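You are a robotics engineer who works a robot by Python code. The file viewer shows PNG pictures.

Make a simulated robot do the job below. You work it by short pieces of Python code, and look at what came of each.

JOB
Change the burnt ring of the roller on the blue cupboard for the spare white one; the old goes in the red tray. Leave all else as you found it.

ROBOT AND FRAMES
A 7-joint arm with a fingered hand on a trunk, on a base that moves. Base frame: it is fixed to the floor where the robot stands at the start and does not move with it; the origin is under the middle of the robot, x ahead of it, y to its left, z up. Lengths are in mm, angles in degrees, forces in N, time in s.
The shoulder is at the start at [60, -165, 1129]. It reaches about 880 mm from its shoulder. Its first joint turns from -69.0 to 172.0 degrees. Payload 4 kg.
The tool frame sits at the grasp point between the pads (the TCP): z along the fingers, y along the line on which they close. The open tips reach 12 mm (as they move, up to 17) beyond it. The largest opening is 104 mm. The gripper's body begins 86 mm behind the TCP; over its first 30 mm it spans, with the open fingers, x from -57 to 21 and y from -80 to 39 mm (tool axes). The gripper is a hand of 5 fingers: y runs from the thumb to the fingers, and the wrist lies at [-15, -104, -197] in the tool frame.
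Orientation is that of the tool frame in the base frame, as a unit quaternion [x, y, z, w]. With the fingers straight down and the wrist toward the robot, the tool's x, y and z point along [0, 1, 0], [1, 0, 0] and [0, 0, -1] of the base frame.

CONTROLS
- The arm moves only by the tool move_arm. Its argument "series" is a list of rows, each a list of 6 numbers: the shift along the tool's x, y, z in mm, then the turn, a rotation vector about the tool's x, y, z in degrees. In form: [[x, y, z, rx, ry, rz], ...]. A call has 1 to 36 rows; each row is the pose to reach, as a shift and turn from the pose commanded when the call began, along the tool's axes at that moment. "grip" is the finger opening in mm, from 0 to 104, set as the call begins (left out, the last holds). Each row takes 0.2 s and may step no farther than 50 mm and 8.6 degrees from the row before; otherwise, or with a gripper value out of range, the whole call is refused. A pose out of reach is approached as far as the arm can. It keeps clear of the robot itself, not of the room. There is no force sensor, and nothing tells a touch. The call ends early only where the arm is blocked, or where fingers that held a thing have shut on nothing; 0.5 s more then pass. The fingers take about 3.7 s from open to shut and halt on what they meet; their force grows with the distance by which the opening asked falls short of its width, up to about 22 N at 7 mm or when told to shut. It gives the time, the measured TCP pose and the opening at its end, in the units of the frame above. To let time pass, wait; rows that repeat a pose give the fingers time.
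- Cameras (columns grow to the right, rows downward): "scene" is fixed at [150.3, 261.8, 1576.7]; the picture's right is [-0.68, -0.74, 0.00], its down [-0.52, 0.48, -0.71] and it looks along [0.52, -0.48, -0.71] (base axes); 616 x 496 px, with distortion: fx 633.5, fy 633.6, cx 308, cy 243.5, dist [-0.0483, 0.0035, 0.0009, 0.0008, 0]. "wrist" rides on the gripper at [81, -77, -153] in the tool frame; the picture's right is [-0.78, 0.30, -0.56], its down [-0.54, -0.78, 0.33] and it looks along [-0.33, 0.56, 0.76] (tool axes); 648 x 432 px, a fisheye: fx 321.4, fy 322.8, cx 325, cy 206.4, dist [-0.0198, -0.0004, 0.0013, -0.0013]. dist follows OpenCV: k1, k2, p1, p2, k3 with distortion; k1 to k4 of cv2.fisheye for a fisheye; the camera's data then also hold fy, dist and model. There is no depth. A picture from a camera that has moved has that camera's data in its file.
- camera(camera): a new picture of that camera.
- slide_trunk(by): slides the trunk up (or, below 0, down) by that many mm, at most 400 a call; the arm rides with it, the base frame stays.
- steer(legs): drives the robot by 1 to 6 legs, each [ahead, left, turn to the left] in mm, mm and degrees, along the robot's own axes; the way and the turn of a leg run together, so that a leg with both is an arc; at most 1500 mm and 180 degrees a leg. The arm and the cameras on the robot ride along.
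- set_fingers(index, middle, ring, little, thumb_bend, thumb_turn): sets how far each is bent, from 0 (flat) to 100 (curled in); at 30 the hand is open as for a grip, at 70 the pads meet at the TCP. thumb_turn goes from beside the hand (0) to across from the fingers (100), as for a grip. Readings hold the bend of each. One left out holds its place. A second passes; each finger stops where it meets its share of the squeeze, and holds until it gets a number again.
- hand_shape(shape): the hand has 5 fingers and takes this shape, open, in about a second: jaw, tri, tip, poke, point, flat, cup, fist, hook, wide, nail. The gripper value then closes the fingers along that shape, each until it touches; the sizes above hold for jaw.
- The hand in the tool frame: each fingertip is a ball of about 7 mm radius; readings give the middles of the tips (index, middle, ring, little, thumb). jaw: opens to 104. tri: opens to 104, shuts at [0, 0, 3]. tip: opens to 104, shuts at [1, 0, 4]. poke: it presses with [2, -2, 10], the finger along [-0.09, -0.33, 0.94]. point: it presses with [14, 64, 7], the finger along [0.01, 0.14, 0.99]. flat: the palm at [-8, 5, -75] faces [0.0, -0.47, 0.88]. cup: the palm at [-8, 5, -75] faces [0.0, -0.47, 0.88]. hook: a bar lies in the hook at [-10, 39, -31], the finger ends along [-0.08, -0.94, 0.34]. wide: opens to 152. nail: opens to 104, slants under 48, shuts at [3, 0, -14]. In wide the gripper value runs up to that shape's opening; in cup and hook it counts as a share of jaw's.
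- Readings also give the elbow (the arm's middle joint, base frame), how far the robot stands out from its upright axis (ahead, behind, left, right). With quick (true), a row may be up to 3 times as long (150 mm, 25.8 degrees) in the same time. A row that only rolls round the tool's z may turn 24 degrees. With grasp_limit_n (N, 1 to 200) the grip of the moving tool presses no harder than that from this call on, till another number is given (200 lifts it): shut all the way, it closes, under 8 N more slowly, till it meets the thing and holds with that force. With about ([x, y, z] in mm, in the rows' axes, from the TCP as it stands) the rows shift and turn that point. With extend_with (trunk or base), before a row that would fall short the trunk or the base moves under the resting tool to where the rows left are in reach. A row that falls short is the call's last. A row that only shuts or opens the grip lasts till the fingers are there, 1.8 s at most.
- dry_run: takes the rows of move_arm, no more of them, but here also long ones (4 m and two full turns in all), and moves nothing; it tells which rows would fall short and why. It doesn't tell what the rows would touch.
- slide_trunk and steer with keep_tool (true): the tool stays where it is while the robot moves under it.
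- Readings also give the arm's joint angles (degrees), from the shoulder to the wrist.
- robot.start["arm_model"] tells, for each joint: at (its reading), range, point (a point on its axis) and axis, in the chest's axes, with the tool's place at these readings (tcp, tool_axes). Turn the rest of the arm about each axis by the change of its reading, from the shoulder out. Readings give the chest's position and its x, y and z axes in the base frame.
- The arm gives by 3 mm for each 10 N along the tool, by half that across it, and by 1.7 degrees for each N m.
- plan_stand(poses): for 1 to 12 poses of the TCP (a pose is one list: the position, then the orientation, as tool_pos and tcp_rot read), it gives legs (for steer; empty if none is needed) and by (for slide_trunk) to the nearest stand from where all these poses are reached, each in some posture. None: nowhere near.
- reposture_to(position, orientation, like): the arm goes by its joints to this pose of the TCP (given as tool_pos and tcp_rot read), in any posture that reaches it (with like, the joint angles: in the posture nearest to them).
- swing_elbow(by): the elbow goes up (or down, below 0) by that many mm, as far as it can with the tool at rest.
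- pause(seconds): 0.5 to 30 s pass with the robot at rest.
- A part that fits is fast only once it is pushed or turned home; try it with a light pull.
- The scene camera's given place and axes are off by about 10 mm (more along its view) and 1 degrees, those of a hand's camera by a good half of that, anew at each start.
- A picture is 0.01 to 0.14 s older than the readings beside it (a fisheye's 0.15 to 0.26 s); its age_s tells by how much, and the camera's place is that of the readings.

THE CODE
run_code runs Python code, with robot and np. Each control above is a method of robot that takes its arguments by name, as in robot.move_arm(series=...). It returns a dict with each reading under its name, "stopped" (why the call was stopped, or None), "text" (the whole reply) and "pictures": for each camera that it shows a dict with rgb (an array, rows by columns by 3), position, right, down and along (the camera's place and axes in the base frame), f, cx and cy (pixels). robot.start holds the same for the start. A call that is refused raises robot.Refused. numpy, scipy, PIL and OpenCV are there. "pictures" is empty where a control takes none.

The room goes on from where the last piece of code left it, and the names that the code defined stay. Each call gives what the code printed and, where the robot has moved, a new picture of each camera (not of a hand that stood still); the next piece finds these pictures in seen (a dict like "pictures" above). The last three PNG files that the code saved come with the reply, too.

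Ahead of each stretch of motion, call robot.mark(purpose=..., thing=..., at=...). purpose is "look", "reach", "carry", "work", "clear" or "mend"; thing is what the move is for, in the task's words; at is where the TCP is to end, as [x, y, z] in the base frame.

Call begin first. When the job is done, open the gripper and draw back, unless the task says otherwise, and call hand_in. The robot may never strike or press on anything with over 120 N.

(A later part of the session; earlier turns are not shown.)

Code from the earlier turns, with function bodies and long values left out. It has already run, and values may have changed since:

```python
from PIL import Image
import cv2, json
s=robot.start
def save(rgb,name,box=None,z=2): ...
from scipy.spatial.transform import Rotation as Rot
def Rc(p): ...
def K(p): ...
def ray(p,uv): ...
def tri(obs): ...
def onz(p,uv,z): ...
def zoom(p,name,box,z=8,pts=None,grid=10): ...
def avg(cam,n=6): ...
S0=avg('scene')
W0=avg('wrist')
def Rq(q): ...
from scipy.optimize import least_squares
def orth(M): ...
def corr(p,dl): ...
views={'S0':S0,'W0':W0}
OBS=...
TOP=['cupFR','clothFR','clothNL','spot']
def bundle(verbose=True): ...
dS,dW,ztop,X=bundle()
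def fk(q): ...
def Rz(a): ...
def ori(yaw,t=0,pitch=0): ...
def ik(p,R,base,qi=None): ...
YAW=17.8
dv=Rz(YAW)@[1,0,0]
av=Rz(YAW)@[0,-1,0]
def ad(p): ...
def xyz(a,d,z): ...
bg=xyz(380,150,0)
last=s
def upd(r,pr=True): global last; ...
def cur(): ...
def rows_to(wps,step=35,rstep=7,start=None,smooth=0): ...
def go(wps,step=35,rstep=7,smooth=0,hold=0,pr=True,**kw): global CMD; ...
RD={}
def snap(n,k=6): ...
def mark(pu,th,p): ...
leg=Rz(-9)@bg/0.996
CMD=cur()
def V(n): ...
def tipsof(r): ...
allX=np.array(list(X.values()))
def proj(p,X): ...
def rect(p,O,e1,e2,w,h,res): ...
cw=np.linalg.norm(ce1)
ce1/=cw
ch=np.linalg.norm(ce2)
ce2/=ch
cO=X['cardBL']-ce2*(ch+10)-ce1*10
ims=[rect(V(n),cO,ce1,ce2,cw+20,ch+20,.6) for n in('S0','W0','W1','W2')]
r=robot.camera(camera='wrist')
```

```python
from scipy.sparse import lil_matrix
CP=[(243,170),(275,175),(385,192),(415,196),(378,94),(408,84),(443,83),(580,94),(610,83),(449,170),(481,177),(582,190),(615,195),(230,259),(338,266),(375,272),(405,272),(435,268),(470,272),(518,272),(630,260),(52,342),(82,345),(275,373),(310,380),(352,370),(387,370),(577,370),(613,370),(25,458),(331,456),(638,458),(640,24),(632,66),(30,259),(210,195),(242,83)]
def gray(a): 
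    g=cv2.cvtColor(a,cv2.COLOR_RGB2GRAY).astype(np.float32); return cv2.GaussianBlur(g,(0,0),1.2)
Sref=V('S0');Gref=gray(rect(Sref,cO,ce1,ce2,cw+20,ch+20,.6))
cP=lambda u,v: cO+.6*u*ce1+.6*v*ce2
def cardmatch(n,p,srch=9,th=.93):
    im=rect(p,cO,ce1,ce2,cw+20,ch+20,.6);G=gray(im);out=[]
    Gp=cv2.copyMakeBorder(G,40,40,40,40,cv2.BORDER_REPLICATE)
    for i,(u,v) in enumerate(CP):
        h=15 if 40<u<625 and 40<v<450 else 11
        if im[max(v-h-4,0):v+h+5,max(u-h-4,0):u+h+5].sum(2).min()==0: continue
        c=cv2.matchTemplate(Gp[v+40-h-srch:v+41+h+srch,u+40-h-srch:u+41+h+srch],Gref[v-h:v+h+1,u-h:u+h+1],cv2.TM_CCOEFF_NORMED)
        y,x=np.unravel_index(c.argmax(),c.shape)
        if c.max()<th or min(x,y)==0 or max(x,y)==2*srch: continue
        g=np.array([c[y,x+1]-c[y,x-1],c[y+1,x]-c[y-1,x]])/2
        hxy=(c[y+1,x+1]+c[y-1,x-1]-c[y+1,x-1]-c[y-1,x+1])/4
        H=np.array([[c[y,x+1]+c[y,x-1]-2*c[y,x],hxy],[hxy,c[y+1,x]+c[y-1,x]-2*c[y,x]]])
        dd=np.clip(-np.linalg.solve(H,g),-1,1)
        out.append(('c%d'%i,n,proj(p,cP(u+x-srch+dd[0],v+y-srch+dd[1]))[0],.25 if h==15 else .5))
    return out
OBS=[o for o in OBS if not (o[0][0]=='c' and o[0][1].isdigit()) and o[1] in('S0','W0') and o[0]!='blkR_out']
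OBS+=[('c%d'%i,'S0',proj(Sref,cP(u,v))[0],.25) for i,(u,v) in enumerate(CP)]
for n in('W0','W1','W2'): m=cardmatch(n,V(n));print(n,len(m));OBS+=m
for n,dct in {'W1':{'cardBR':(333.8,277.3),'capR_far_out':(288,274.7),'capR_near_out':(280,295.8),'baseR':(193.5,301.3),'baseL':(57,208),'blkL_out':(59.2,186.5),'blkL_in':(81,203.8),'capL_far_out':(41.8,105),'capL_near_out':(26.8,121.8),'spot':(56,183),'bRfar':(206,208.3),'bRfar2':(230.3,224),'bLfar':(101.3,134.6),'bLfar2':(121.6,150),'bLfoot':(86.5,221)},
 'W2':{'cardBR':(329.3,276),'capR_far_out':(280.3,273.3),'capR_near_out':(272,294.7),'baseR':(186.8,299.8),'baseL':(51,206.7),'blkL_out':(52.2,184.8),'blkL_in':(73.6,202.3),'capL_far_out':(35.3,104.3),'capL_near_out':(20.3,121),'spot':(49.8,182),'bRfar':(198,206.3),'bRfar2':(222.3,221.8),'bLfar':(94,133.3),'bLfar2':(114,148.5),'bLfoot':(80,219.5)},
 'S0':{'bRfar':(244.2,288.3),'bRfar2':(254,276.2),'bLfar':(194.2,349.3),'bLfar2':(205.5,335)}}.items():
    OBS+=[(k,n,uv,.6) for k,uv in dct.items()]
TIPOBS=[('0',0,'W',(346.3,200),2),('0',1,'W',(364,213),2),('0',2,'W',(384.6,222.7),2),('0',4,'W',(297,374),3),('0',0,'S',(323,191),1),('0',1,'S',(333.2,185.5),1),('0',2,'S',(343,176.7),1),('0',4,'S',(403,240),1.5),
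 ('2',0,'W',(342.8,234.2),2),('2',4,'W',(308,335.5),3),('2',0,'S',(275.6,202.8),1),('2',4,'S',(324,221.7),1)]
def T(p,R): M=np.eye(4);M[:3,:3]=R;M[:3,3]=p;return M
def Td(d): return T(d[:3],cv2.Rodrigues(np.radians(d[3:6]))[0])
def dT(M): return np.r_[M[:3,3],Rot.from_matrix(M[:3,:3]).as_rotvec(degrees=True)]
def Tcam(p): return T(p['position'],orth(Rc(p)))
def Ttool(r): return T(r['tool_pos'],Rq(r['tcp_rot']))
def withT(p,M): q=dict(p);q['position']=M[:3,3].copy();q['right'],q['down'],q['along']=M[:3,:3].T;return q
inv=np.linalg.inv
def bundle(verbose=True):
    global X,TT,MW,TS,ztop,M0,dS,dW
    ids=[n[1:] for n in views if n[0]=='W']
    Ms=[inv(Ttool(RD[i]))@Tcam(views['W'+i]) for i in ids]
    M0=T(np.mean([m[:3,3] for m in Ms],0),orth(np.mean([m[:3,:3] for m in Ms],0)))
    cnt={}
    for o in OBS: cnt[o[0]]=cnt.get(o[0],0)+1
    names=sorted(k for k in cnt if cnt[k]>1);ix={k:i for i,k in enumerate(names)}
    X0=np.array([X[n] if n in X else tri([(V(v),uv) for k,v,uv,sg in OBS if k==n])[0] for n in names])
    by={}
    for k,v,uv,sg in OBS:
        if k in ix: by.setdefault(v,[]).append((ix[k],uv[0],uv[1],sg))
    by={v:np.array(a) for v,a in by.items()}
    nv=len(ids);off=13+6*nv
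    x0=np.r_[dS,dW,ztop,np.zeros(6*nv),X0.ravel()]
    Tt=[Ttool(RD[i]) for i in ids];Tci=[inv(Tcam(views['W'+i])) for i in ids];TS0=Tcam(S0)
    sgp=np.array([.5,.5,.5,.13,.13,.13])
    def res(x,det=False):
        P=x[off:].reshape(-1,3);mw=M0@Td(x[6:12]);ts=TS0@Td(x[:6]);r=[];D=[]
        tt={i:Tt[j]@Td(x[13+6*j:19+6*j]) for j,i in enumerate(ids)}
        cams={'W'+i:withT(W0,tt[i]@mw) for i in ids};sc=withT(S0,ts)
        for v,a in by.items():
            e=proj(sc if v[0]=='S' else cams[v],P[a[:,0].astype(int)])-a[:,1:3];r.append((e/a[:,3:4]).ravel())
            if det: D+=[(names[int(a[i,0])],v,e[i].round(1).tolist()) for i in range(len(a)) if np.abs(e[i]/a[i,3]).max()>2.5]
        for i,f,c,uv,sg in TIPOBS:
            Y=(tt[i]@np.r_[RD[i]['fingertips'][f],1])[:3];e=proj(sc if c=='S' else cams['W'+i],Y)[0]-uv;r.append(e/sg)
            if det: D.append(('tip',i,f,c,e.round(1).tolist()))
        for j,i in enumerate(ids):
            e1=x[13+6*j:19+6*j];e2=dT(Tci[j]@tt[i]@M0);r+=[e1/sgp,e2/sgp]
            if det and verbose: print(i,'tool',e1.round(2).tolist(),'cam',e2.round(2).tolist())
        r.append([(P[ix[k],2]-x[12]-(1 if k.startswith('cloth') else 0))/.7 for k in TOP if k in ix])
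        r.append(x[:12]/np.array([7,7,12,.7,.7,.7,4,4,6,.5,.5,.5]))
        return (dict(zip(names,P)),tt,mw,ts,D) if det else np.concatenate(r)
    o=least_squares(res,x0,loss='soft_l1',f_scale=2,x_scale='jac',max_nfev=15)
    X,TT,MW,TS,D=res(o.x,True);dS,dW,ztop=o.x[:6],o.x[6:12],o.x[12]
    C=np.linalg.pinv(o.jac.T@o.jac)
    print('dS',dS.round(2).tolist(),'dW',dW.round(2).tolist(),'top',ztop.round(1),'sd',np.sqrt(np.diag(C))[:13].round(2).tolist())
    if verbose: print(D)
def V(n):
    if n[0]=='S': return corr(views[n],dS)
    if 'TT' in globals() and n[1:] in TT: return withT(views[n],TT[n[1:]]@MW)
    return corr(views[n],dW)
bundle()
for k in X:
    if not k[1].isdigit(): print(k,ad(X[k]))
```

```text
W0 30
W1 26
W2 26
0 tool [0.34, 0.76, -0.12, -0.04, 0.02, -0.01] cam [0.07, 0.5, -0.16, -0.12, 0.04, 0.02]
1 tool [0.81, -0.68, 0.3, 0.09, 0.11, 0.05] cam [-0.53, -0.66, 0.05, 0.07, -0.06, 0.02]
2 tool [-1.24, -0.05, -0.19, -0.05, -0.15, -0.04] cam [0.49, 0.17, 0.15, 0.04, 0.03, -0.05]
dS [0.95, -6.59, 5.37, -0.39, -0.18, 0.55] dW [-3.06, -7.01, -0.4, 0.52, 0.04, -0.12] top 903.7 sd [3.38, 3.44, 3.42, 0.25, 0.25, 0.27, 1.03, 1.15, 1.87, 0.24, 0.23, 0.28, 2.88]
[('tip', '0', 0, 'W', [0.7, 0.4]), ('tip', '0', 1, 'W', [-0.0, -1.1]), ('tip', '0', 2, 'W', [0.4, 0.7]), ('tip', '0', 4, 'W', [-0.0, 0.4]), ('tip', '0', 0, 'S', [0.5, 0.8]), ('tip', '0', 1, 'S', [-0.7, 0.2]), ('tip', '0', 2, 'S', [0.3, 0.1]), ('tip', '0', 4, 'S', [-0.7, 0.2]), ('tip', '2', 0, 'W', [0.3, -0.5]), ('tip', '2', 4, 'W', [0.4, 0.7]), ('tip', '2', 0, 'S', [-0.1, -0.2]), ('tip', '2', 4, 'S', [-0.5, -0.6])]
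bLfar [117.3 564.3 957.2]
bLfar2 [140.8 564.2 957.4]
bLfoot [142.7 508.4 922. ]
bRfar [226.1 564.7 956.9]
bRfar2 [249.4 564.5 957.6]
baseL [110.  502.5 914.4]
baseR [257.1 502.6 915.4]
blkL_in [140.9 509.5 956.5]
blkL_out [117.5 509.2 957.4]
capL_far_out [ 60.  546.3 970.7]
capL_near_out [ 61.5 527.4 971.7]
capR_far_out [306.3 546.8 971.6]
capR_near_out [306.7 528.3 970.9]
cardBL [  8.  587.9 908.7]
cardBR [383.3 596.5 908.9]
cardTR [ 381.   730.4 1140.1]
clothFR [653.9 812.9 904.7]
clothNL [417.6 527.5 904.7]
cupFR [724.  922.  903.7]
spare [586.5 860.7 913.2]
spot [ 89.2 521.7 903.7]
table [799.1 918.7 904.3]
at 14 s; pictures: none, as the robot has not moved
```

```python
from scipy.ndimage import map_coordinates
# primitives: dict(kind, M (local z = axis), r, z0, z1, hole)
def sdf(pr,P):
    L=(P-pr['M'][:3,3])@pr['M'][:3,:3];dz=np.maximum(pr['z0']-L[...,2],L[...,2]-pr['z1'])
    rr=np.hypot(L[...,0],L[...,1])
    if pr['kind']=='cyl': dr=rr-pr['r']
    else: dr=np.maximum(np.maximum(abs(L[...,0]),abs(L[...,1]))-pr['r'],(abs(L[...,0])+abs(L[...,1])-2*pr['r']+pr.get('ch',1))/1.414)
    if pr.get('hole'): dr=np.maximum(dr,pr['hole']-rr)
    return np.maximum(dr,dz)
def contour(pr,cam):
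    M=pr['M'];c=(cam-M[:3,3])@M[:3,:3];P=[];Tn=[]
    th=np.arange(0,360,8)*np.pi/180;r=pr['r']
    n=pr.get('n',4);zz=pr['z0']+(pr['z1']-pr['z0'])*(np.arange(n)+1)/(n+1)
    def circ(r,z,th): P.append(np.c_[r*np.cos(th),r*np.sin(th),0*th+z]);Tn.append(np.c_[-np.sin(th),np.cos(th),0*th])
    if pr['kind']=='cyl':
        circ(r,pr['z0'],th);circ(r,pr['z1'],th)
        a=np.arctan2(c[1],c[0]);b=np.arccos(min(r/np.hypot(c[0],c[1]),1))
        for t in(a+b,a-b): P.append(np.c_[0*zz+r*np.cos(t),0*zz+r*np.sin(t),zz]);Tn.append(np.tile([0,0,1.],(n,1)))
    else:
        k=pr.get('ch',1);u=np.linspace(-.7,.7,7)*r
        for z in(pr['z0'],pr['z1']):
            for sg in(1,-1):
                P.append(np.c_[u,0*u+sg*r,0*u+z]);Tn.append(np.tile([1.,0,0],(7,1)))
                P.append(np.c_[0*u+sg*r,u,0*u+z]);Tn.append(np.tile([0,1.,0],(7,1)))
        vs=np.array([(sx*x,sy*y) for sx in(1,-1) for sy in(1,-1) for x,y in((r,r-k),(r-k,r))])
        w=vs-c[:2];an=np.arctan2(-c[0]*w[:,1]+c[1]*w[:,0],-(w@c[:2]))
        for v in(vs[an.argmax()],vs[an.argmin()]): P.append(np.c_[0*zz+v[0],0*zz+v[1],zz]);Tn.append(np.tile([0,0,1.],(n,1)))
    if pr.get('hole'): circ(pr['hole'],pr['z0'],th[::2]);circ(pr['hole'],pr['z1'],th[::2])
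    return np.vstack(P)@M[:3,:3].T+M[:3,3],np.vstack(Tn)@M[:3,:3].T
def allcont(prs,cam):
    o=[contour(p,cam) for p in prs if not p.get('occ')];return np.vstack([a for a,b in o]),np.vstack([b for a,b in o])
def visible(prs,P,cam):
    D=cam-P;D/=np.linalg.norm(D,axis=1)[:,None];Q=P[:,None]+D[:,None]*np.r_[.3:30:.4,30:120:2][None,:,None]
    return np.min([sdf(p,Q).min(1) for p in prs],0)>-.08
def edges(p,prs,srch,mask=None,thr=4):
    P,Tn=allcont(prs,p['position']);vis=visible(prs,P,p['position'])
    u=proj(p,P);t=proj(p,P+Tn*.1)-u;t/=np.linalg.norm(t,axis=1)[:,None];nn=np.c_[-t[:,1],t[:,0]]
    ss=np.arange(-srch,srch+.01,.1);im=p['rgb'].astype(float);G=0
    for c in range(3):
        g=0
        for o in(-.7,0,.7):
            for sg in(1,-1):
                Q=u[:,None]+nn[:,None]*(ss+sg*.6)[None,:,None]+t[:,None]*o
                g=g+sg*map_coordinates(im[...,c],[Q[...,1],Q[...,0]],order=3,prefilter=False,mode='nearest')/3
        G=G+g*g
    G=np.sqrt(G);j=(G*np.exp(-ss**2/(2*(srch*2.5)**2))).argmax(1)
    for _ in range(6):
        ii=np.arange(len(j));jl=np.maximum(j-1,0);jr=np.minimum(j+1,len(ss)-1);j=np.where(G[ii,jl]>G[ii,j],jl,np.where(G[ii,jr]>G[ii,j],jr,j))
    g=G[np.arange(len(j)),j]
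    ok=vis&(j>0)&(j<len(ss)-1)&(g>thr)&(u[:,0]>3)&(u[:,1]>3)&(u[:,0]<im.shape[1]-3)&(u[:,1]<im.shape[0]-3)
    if mask is not None:
        for poly in mask: ok&=np.array([cv2.pointPolygonTest(np.array(poly,np.float32),(float(a),float(b)),False)<0 for a,b in u])
    return ok,u+nn*ss[j][:,None],nn,np.minimum(g/15,1),u[vis]
def efit(model,x0,vs,prior,sr=(2.5,2,1.5,1.2),masks={},thr=4):
    x=np.array(x0,float);x0=x.copy()
    for srch in sr:
        E={n:edges(p,model(x,n),srch,masks.get(n),thr) for n,p in vs.items()}
        def res(x):
            r=[(x-x0)/prior]
            for n,p in vs.items():
                ok,tg,nn,w,_=E[n];P,_=allcont(model(x,n),p['position']);r.append((((proj(p,P)-tg)*nn).sum(1)*w/.35)[ok])
            return np.concatenate(r)
        o=least_squares(res,x,loss='cauchy',f_scale=1.5,x_scale='jac');x=o.x
    sd=np.sqrt(np.diag(np.linalg.pinv(o.jac.T@o.jac)))
    E={n:edges(p,model(x,n),1.2,masks.get(n),thr) for n,p in vs.items()}
    return x,sd,E
RA=np.array([dv,[0,0,1],av]).T  # local x=d,y=up,z=a
print(np.linalg.det(RA))
def axisM(a,d,z,yw,pt,roll=0): return T(xyz(a,d,z),RA@Rot.from_euler('YXZ',[yw,-pt,roll],degrees=True).as_matrix())
nm='d z yaw pitch rb b0 b1 rr R0 R1 L0 L1 hb B1 BL rollR rollL rrL'.split()
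def roller(x,n=None):
    g=dict(zip(nm,x));M=lambda ro=0:axisM(280,g['d'],g['z'],g['yaw'],g['pitch'],ro)
    return [dict(kind='cyl',M=M(),r=g['rb'],z0=g['b0']-280,z1=g['b1']-280,n=50),
     dict(kind='cyl',M=M(),r=g['rrL'],z0=g['L0']-280,z1=g['L1']-280),
     dict(kind='box',M=M(g['rollL']),r=g['hb'],z0=g['BL']-280,z1=g['L0']-280,n=8),
     dict(kind='cyl',M=M(),r=g['rr'],z0=g['R0']-280,z1=g['R1']-280),
     dict(kind='box',M=M(g['rollR']),r=g['hb'],z0=g['R1']-280,z1=g['B1']-280,n=8)]
x0=[537.5,961,0,0,17.5,99,269,15,275,283,85,93,10,307,60.5,0,0,15]
vs={n:V(n) for n in('S0','W0','W1','W2')}
xr,sd,E=efit(roller,x0,vs,np.ones(18)*3)
print({k:(round(v,2),round(e,2)) for k,v,e in zip(nm,xr.tolist(),sd.tolist())})
zoom(views['W2'],'a.png',(190,220,300,310),10,E['W2'][4])
zoom(S0,'b.png',(250,230,320,300),12,E['S0'][4])
zoom(S0,'c.png',(165,340,235,410),12,E['S0'][4])
```

```text
0.9999999999999999
{'d': (537.54, 0.09), 'z': (962.07, 0.21), 'yaw': (0.17, 0.03), 'pitch': (0.05, 0.07), 'rb': (17.96, 0.02), 'b0': (99.0, 0.09), 'b1': (267.61, 0.08), 'rr': (13.8, 0.05), 'R0': (273.91, 0.07), 'R1': (282.26, 0.12), 'L0': (85.53, 0.06), 'L1': (93.34, 0.06), 'hb': (10.01, 0.05), 'B1': (306.36, 0.15), 'BL': (60.46, 0.1), 'rollR': (-1.11, 0.96), 'rollL': (-1.04, 0.9), 'rrL': (14.26, 0.06)}
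at 14 s; pictures: a.png, b.png, c.png
```

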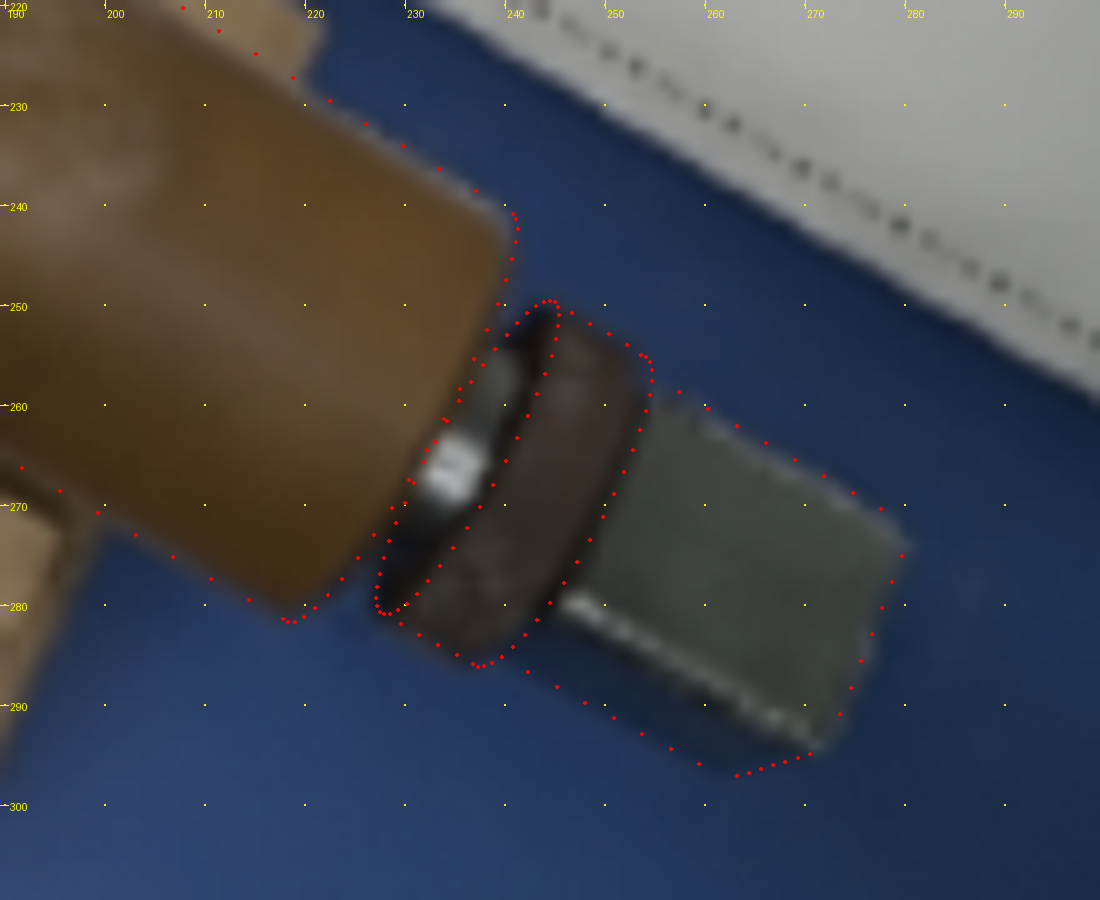

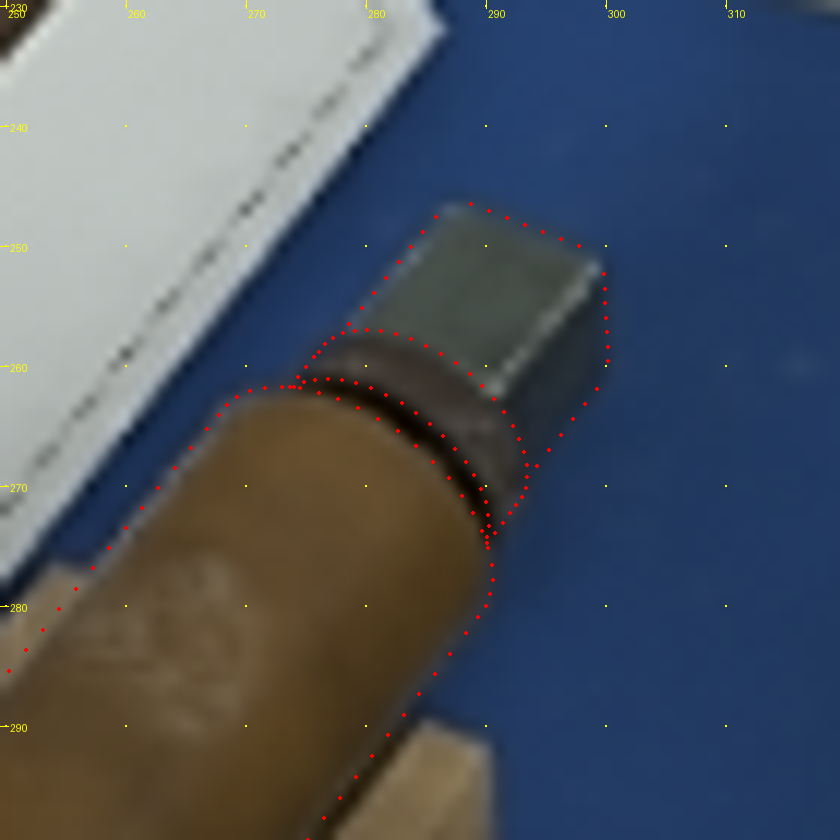

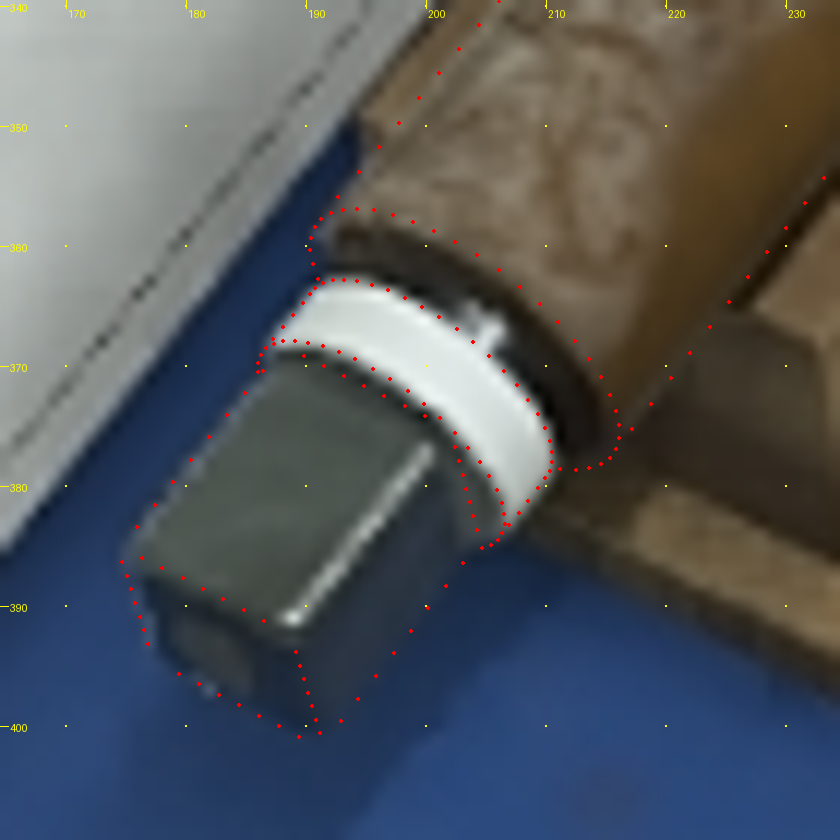

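```python
YR=YAW+0.17
def axp(a,dd=0,dz=0): return xyz(a,537.54+0.003*(a-280)+dd,962.07+dz)
pg=axp(295,0,4.0)
wp=[(axp(296,0,35),ori(YR),25),(pg,ori(YR),12)]
print(robot.dry_run(series=rows_to(wp+[(axp(345,0,4),ori(YR)),(xyz(380,537,918),ori(YR))]))['text'])
mark('reach','end block of the roller',pg)
go(wp,grip=36);print(last['fingertips'])
snap('3')
def show(n,prs=None,bw=(230,190,400,360),bs=(250,205,340,295),extra=None):
    for c,nmf,b,z in(('W','a.png',bw,1100//(bw[2]-bw[0])),('S','b.png',bs,1000//(bs[2]-bs[0]))):
        p=V(c+n);pts=[proj(p,tipsof(RD[n])[[0,4]])]
        if prs: P,_=allcont(prs,p['position']);pts.append(proj(p,P[visible(prs,P,p['position'])]))
        if extra is not None: pts.append(proj(p,extra))
        zoom(p,nmf,b,z,np.vstack(pts))
show('3',roller(xr))
```

```text
every row is in reach
fingertips at the last pose, as now bent (base frame): [[660.0, -187.0, 914.0], [625.0, -208.0, 965.0], [627.0, -224.0, 974.0], [630.0, -235.0, 980.0], [592.0, -209.0, 915.0]]
t 16.3 ad [295.3 535.6 967.6] dyaw,pitch,tilt [0.02, -0.12, 0.23] gap 37.5 stop None q [73.9, 14.1, -97.6, 124.8, 35.4, -102.5, 107.7] elb [ 613.  530. 1176.]
[[0.0, 24.4, 3.5], [-8.9, -3.9, -47.2], [-25.5, -6.7, -56.2], [-35.9, -7.9, -62.2], [0.2, -26.0, 3.1]]
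at 16 s; pictures: scene, wrist, a.png, b.png
```

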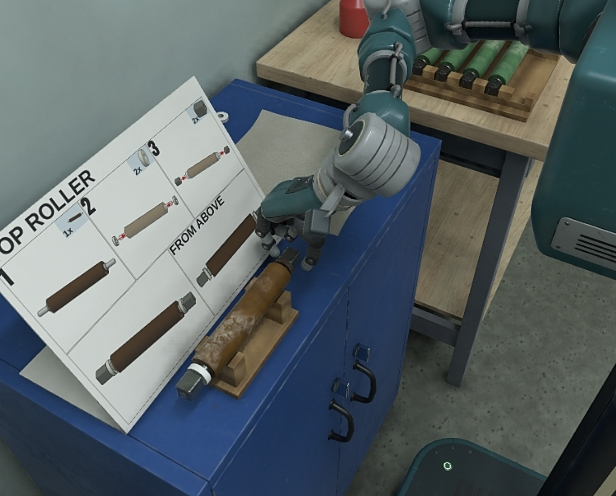

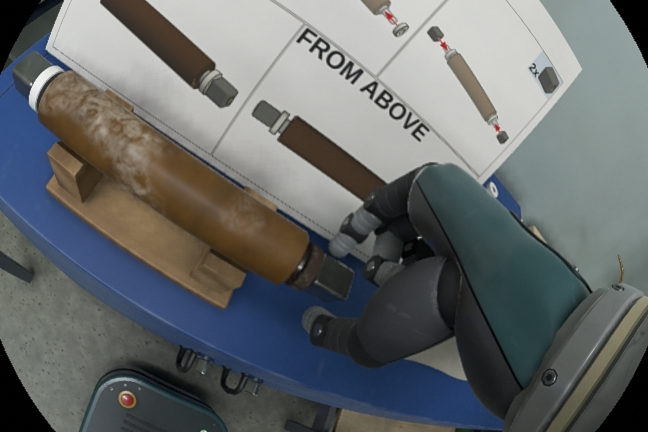

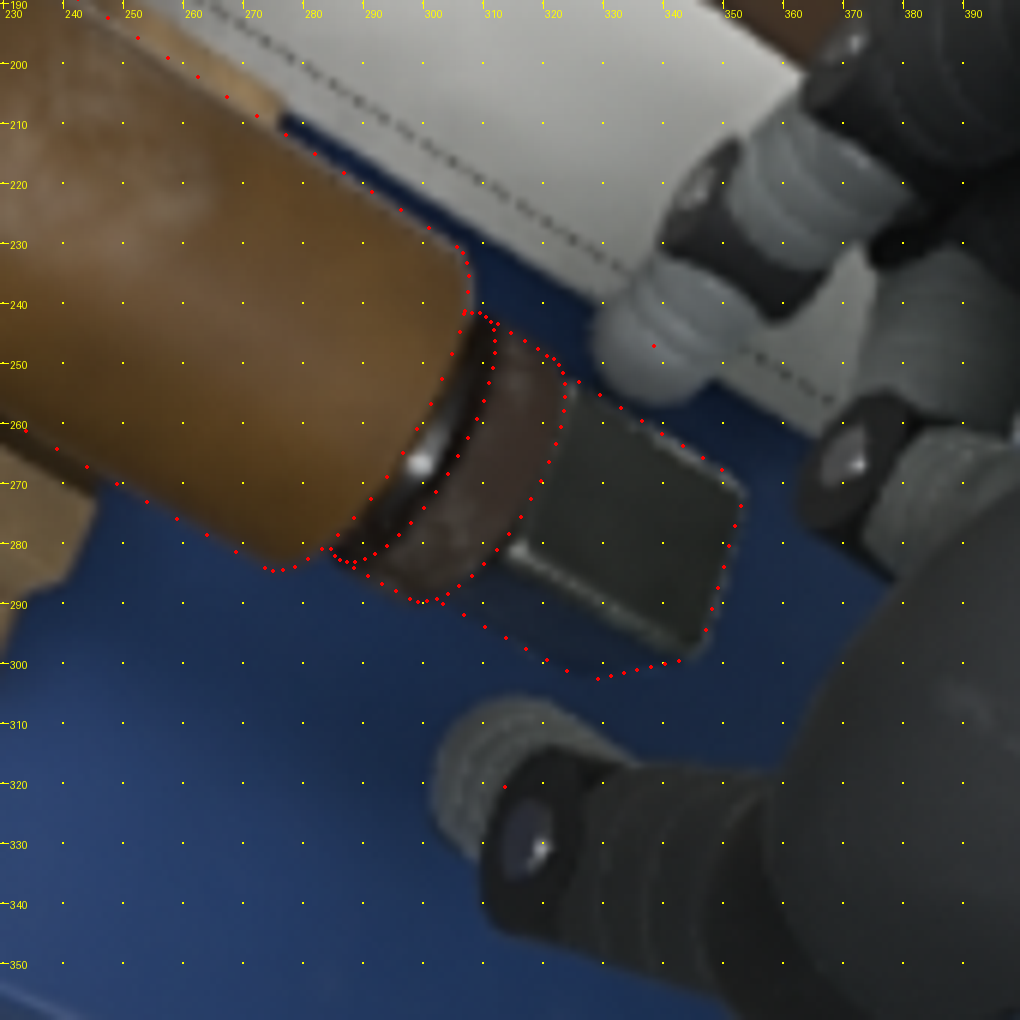

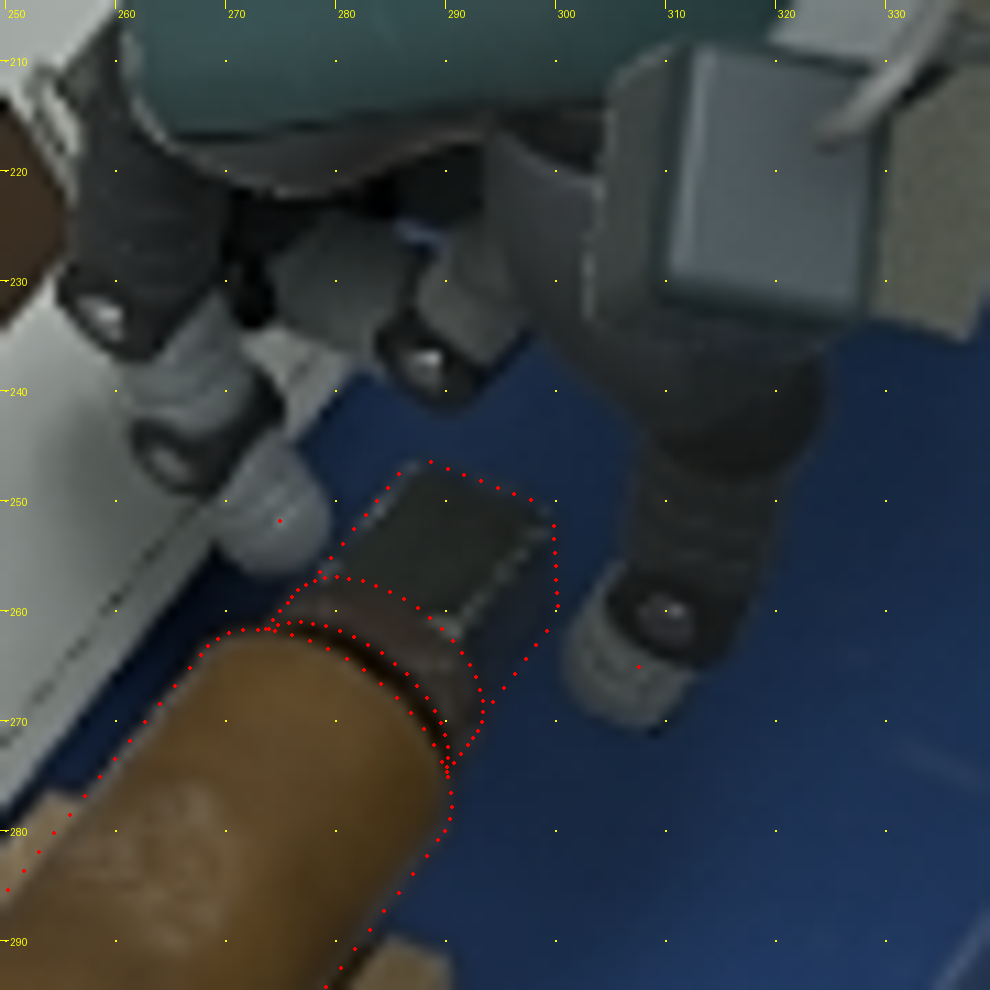

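```python
def addview(n):
    global OBS
    OBS=[o for o in OBS if not(o[1]=='W'+n and o[0][1].isdigit())]
    m=cardmatch('W'+n,V('W'+n));print('matches',len(m));OBS+=m
def pe(M):
    e=Rot.from_matrix(ori(YAW).T@M[:3,:3]).as_euler('ZXY',degrees=True)*[-1,1,1]
    return ad(M[:3,3]).round(2).tolist(),e.round(2).tolist()
addview('3')
TIPOBS+=[('3',0,'W',(338.5,246.7),1.5),('3',4,'W',(315,319.5),3),('3',0,'S',(274.2,251.5),1),('3',4,'S',(306.7,264.7),1)]
bundle()
vs={n:V(n) for n in('S0','W0','W1','W2','W3')}
xr,sd,E=efit(roller,xr,vs,np.ones(18)*3)
print({k:(round(v,2),round(e,2)) for k,v,e in zip(nm,xr.tolist(),sd.tolist())})
print(pe(TT['3']),pe(Tcam(views['W3'])@inv(M0)),pe(T(*CMD)))
```

```text
matches 21
0 tool [0.3, 0.67, -0.1, -0.07, 0.02, 0.0] cam [0.15, 0.42, -0.24, -0.11, 0.05, 0.03]
1 tool [0.68, -0.84, 0.46, 0.09, 0.12, 0.07] cam [-0.41, -0.66, 0.09, 0.06, -0.07, 0.03]
2 tool [-1.37, -0.2, -0.04, -0.05, -0.14, -0.03] cam [0.64, 0.17, 0.18, 0.03, 0.02, -0.03]
3 tool [0.17, 0.35, -0.36, 0.03, -0.02, -0.03] cam [-0.25, 0.14, 0.02, 0.01, 0.02, -0.04]
dS [-0.11, -5.74, 5.02, -0.33, -0.09, 0.47] dW [-3.48, -7.17, -0.41, 0.42, 0.12, -0.21] top 903.1 sd [3.16, 2.98, 2.66, 0.21, 0.23, 0.24, 0.81, 1.0, 1.71, 0.21, 0.18, 0.26, 2.33]
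[('tip', '0', 0, 'W', [0.7, 0.4]), ('tip', '0', 1, 'W', [-0.1, -1.1]), ('tip', '0', 2, 'W', [0.3, 0.8]), ('tip', '0', 4, 'W', [-0.1, 0.4]), ('tip', '0', 0, 'S', [0.5, 0.8]), ('tip', '0', 1, 'S', [-0.7, 0.2]), ('tip', '0', 2, 'S', [0.3, 0.1]), ('tip', '0', 4, 'S', [-0.7, 0.2]), ('tip', '2', 0, 'W', [0.3, -0.4]), ('tip', '2', 4, 'W', [0.3, 0.7]), ('tip', '2', 0, 'S', [-0.1, -0.1]), ('tip', '2', 4, 'S', [-0.5, -0.5]), ('tip', '3', 0, 'W', [0.6, -0.7]), ('tip', '3', 4, 'W', [-0.7, 0.1]), ('tip', '3', 0, 'S', [0.2, 0.1]), ('tip', '3', 4, 'S', [0.3, 0.2])]
{'d': (537.27, 0.08), 'z': (961.93, 0.18), 'yaw': (0.13, 0.03), 'pitch': (0.2, 0.06), 'rb': (17.96, 0.02), 'b0': (99.19, 0.07), 'b1': (267.85, 0.07), 'rr': (13.86, 0.05), 'R0': (274.13, 0.06), 'R1': (282.32, 0.11), 'L0': (85.69, 0.05), 'L1': (93.55, 0.05), 'hb': (10.06, 0.04), 'B1': (306.26, 0.14), 'BL': (60.71, 0.1), 'rollR': (-0.44, 0.73), 'rollL': (-0.4, 0.63), 'rrL': (14.32, 0.05)}
([295.09, 535.93, 967.96], [0.05, -0.09, 0.21]) ([295.16, 536.06, 968.11], [0.02, -0.09, 0.24]) ([295.0, 537.58, 966.07], [0.17, 0.0, 0.0])
at 16 s; pictures: none, as the robot has not moved
```

```python
def axp(a,dd=0,dz=0): return xyz(a,537.27+0.0025*(a-280)+dd,961.9+dz)
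YR=YAW+0.14
def truepose(n): return Tcam(views['W'+n])@inv(M0)
CMD=(TT['3'][:3,3],TT['3'][:3,:3])
pg=axp(294.6,.3,4.0)
mark('reach','end block of the roller',pg)
go([(pg,ori(YR))],grip=0,hold=4);print(last['fingertips'],last['bend'])
snap('4');print(pe(truepose('4')))
show('4',roller(xr))
```

```text
t 17.8 ad [296.8 538.  964.9] dyaw,pitch,tilt [0.02, 0.14, -0.39] gap 20.6 stop None q [73.9, 13.9, -97.8, 124.3, 35.6, -102.5, 107.3] elb [ 614.  527. 1174.]
[[1.0, 16.0, 3.5], [-8.8, -4.4, -47.8], [-25.5, -6.7, -56.2], [-35.9, -7.9, -62.2], [1.1, -15.0, 3.2]] [63.0, 93.0, 96.0, 97.0, 63.0, 100.0]
([295.2, 537.55, 964.1], [0.0, 0.19, -0.44])
at 18 s; pictures: scene, wrist, a.png, b.png
```

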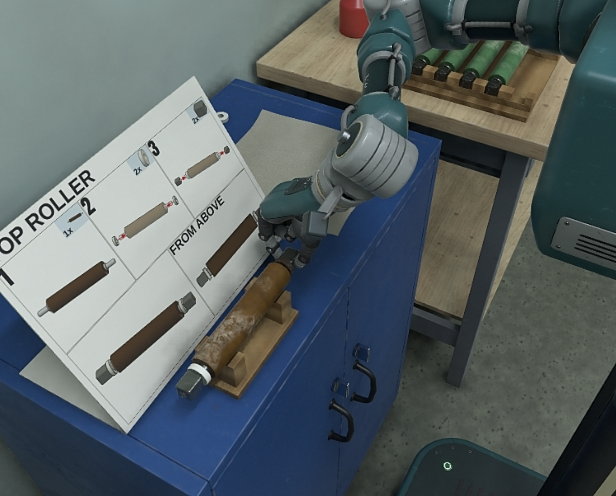

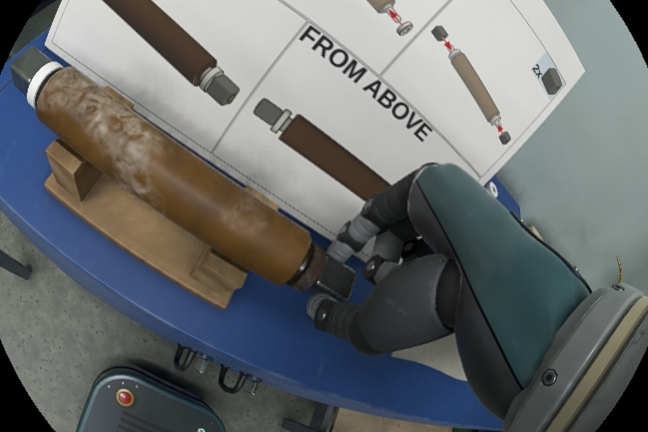

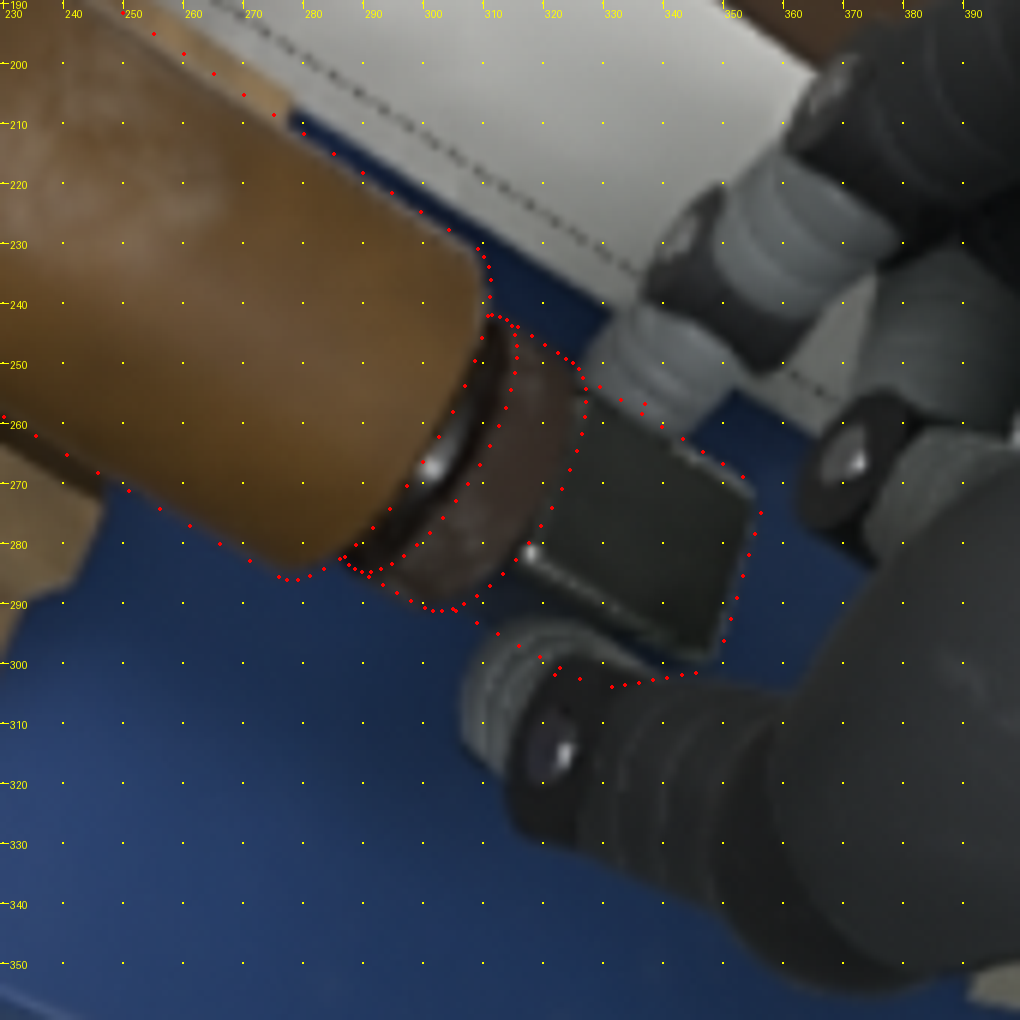

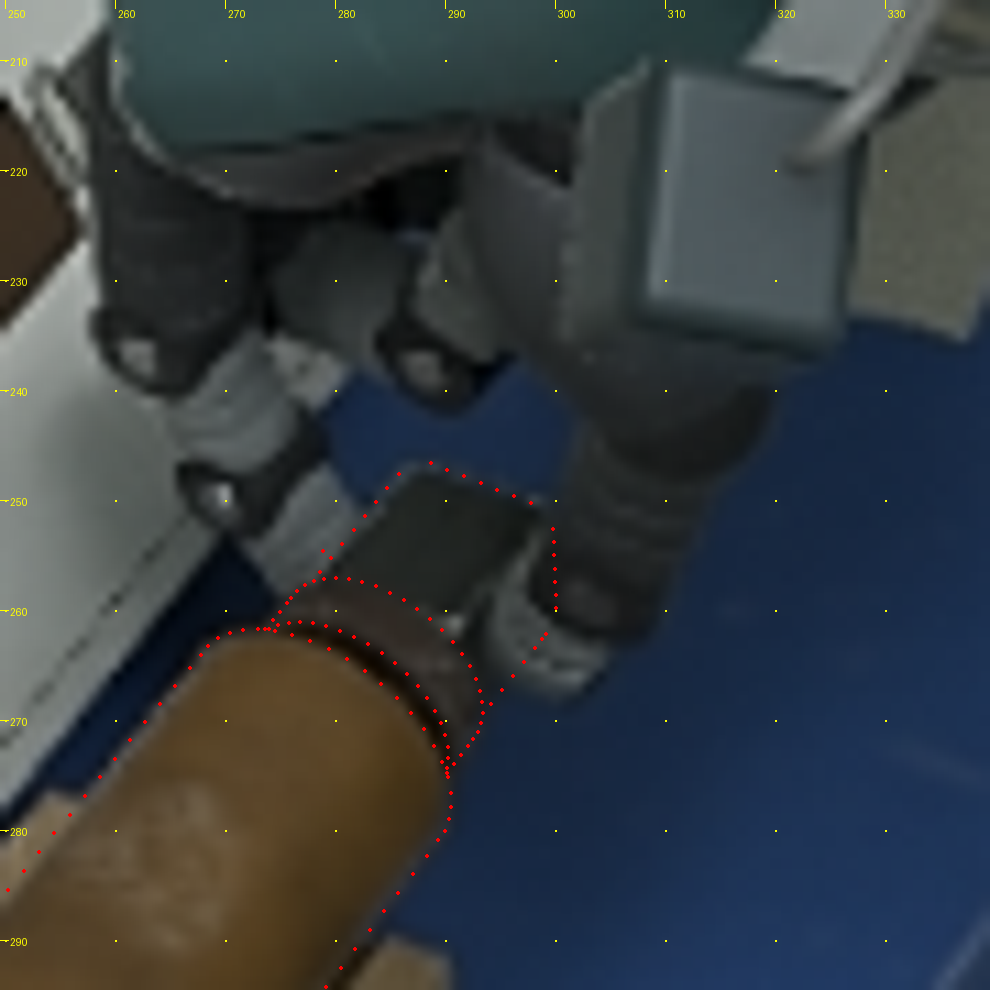

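```python
def locate(n,extra=None,pr=True):
    Tt=Ttool(RD[n]);Tci=inv(Tcam(views['W'+n]));sgp=np.array([.6,.6,.6,.1,.1,.1]);x=np.zeros(6)
    TT.pop(n,None)
    for it in range(2):
        m=[o for o in cardmatch('W'+n,V('W'+n)) if o[0] in X]
        P=np.array([X[o[0]] for o in m]).reshape(-1,3);U=np.array([o[2] for o in m]).reshape(-1,2);sg=np.array([o[3] for o in m])[:,None]
        def res(x):
            t=Tt@Td(x);return np.r_[((proj(withT(W0,t@MW),P)-U)/sg).ravel() if len(m) else [],x/sgp,dT(Tci@t@M0)/sgp]
        o=least_squares(res,x,loss='soft_l1',f_scale=2);x=o.x;TT[n]=Tt@Td(x)
    if pr: print('loc',n,len(m),pe(TT[n]),'cmd',pe(T(*CMD)),'rms',np.sqrt(np.mean(o.fun**2)).round(2))
    return TT[n]
locate('4')
ua=(axp(300)-axp(280))/20
mark('work','end block of the roller',CMD[0]+ua*40)
go([(CMD[0]+ua*10,CMD[1])],step=2.5);print(last['fingertips'])
snap('5');locate('5')
show('5',roller(xr))
```

```text
loc 4 21 ([294.89, 536.81, 965.85], [0.05, 0.11, -0.43]) cmd ([294.6, 537.61, 965.9], [0.14, 0.0, 0.0]) rms 0.74
t 19.4 ad [304.6 538.2 963.6] dyaw,pitch,tilt [0.02, 0.14, -0.39] gap 18.1 stop None q [73.8, 15.7, -97.9, 125.5, 35.2, -102.1, 107.0] elb [ 623.  528. 1175.]
[[1.0, 16.0, 3.5], [-8.4, -3.0, -58.6], [-25.6, -5.2, -66.0], [-37.1, -6.0, -71.1], [0.7, -14.8, 1.9]]
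loc 5 20 ([303.11, 536.85, 965.04], [0.12, 0.09, -0.37]) cmd ([304.6, 537.63, 965.9], [0.14, 0.0, 0.0]) rms 0.69
at 19 s; pictures: scene, wrist, a.png, b.png
```

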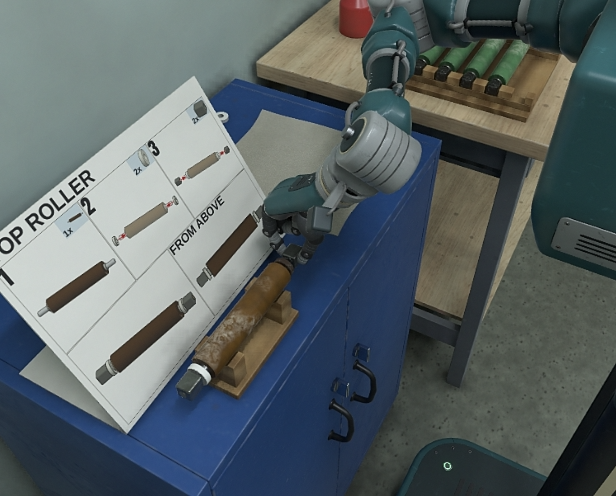

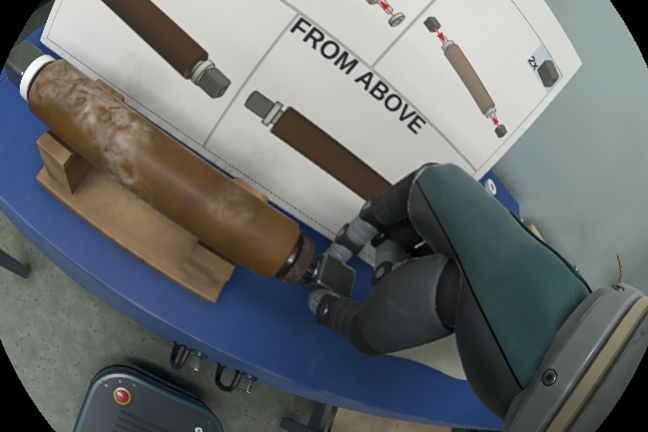

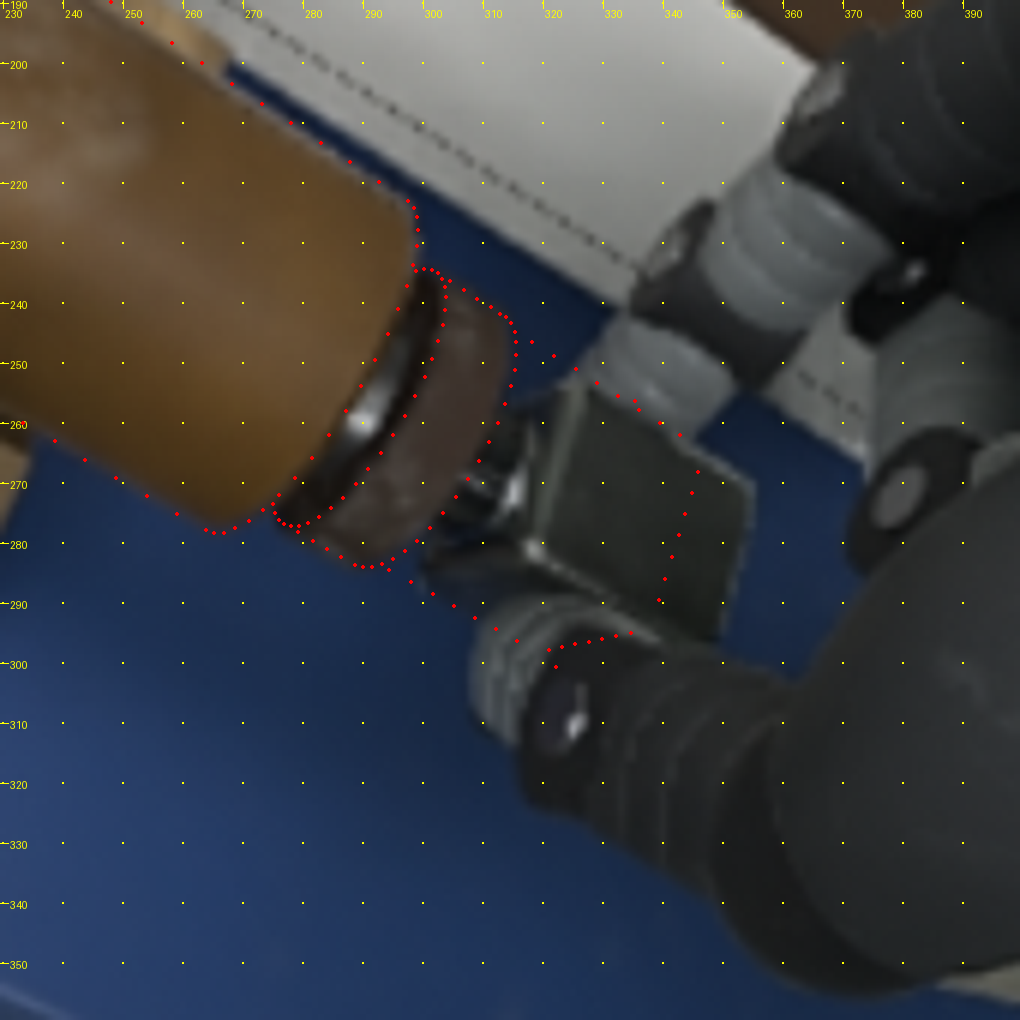

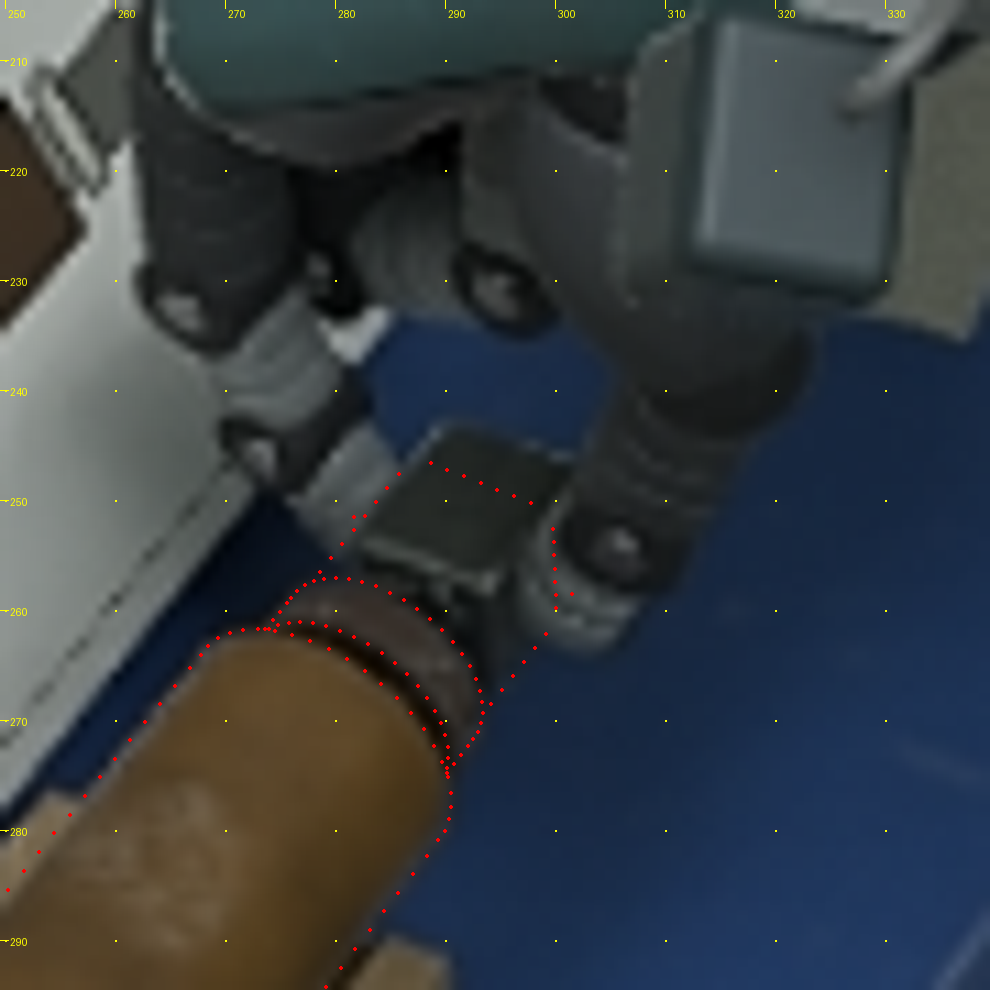

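```python
mark('work','end block of the roller',CMD[0]+ua*26)
go([(CMD[0]+ua*26,CMD[1])],step=6);print(last['fingertips'])
snap('6');locate('6')
show('6',None)
```

```text
t 20.9 ad [331.  537.9 962.4] dyaw,pitch,tilt [0.18, 0.05, -0.32] gap 18.1 stop None q [74.5, 20.5, -98.9, 128.9, 34.6, -100.5, 106.6] elb [ 649.  522. 1177.]
[[1.0, 16.0, 3.5], [-8.4, -3.0, -58.6], [-25.6, -5.2, -66.0], [-37.1, -6.0, -71.1], [0.3, -13.9, 2.3]]
loc 6 18 ([329.54, 538.19, 964.12], [0.21, 0.03, -0.3]) cmd ([330.6, 537.7, 965.9], [0.14, 0.0, 0.0]) rms 0.86
at 21 s; pictures: scene, wrist, a.png, b.png
```

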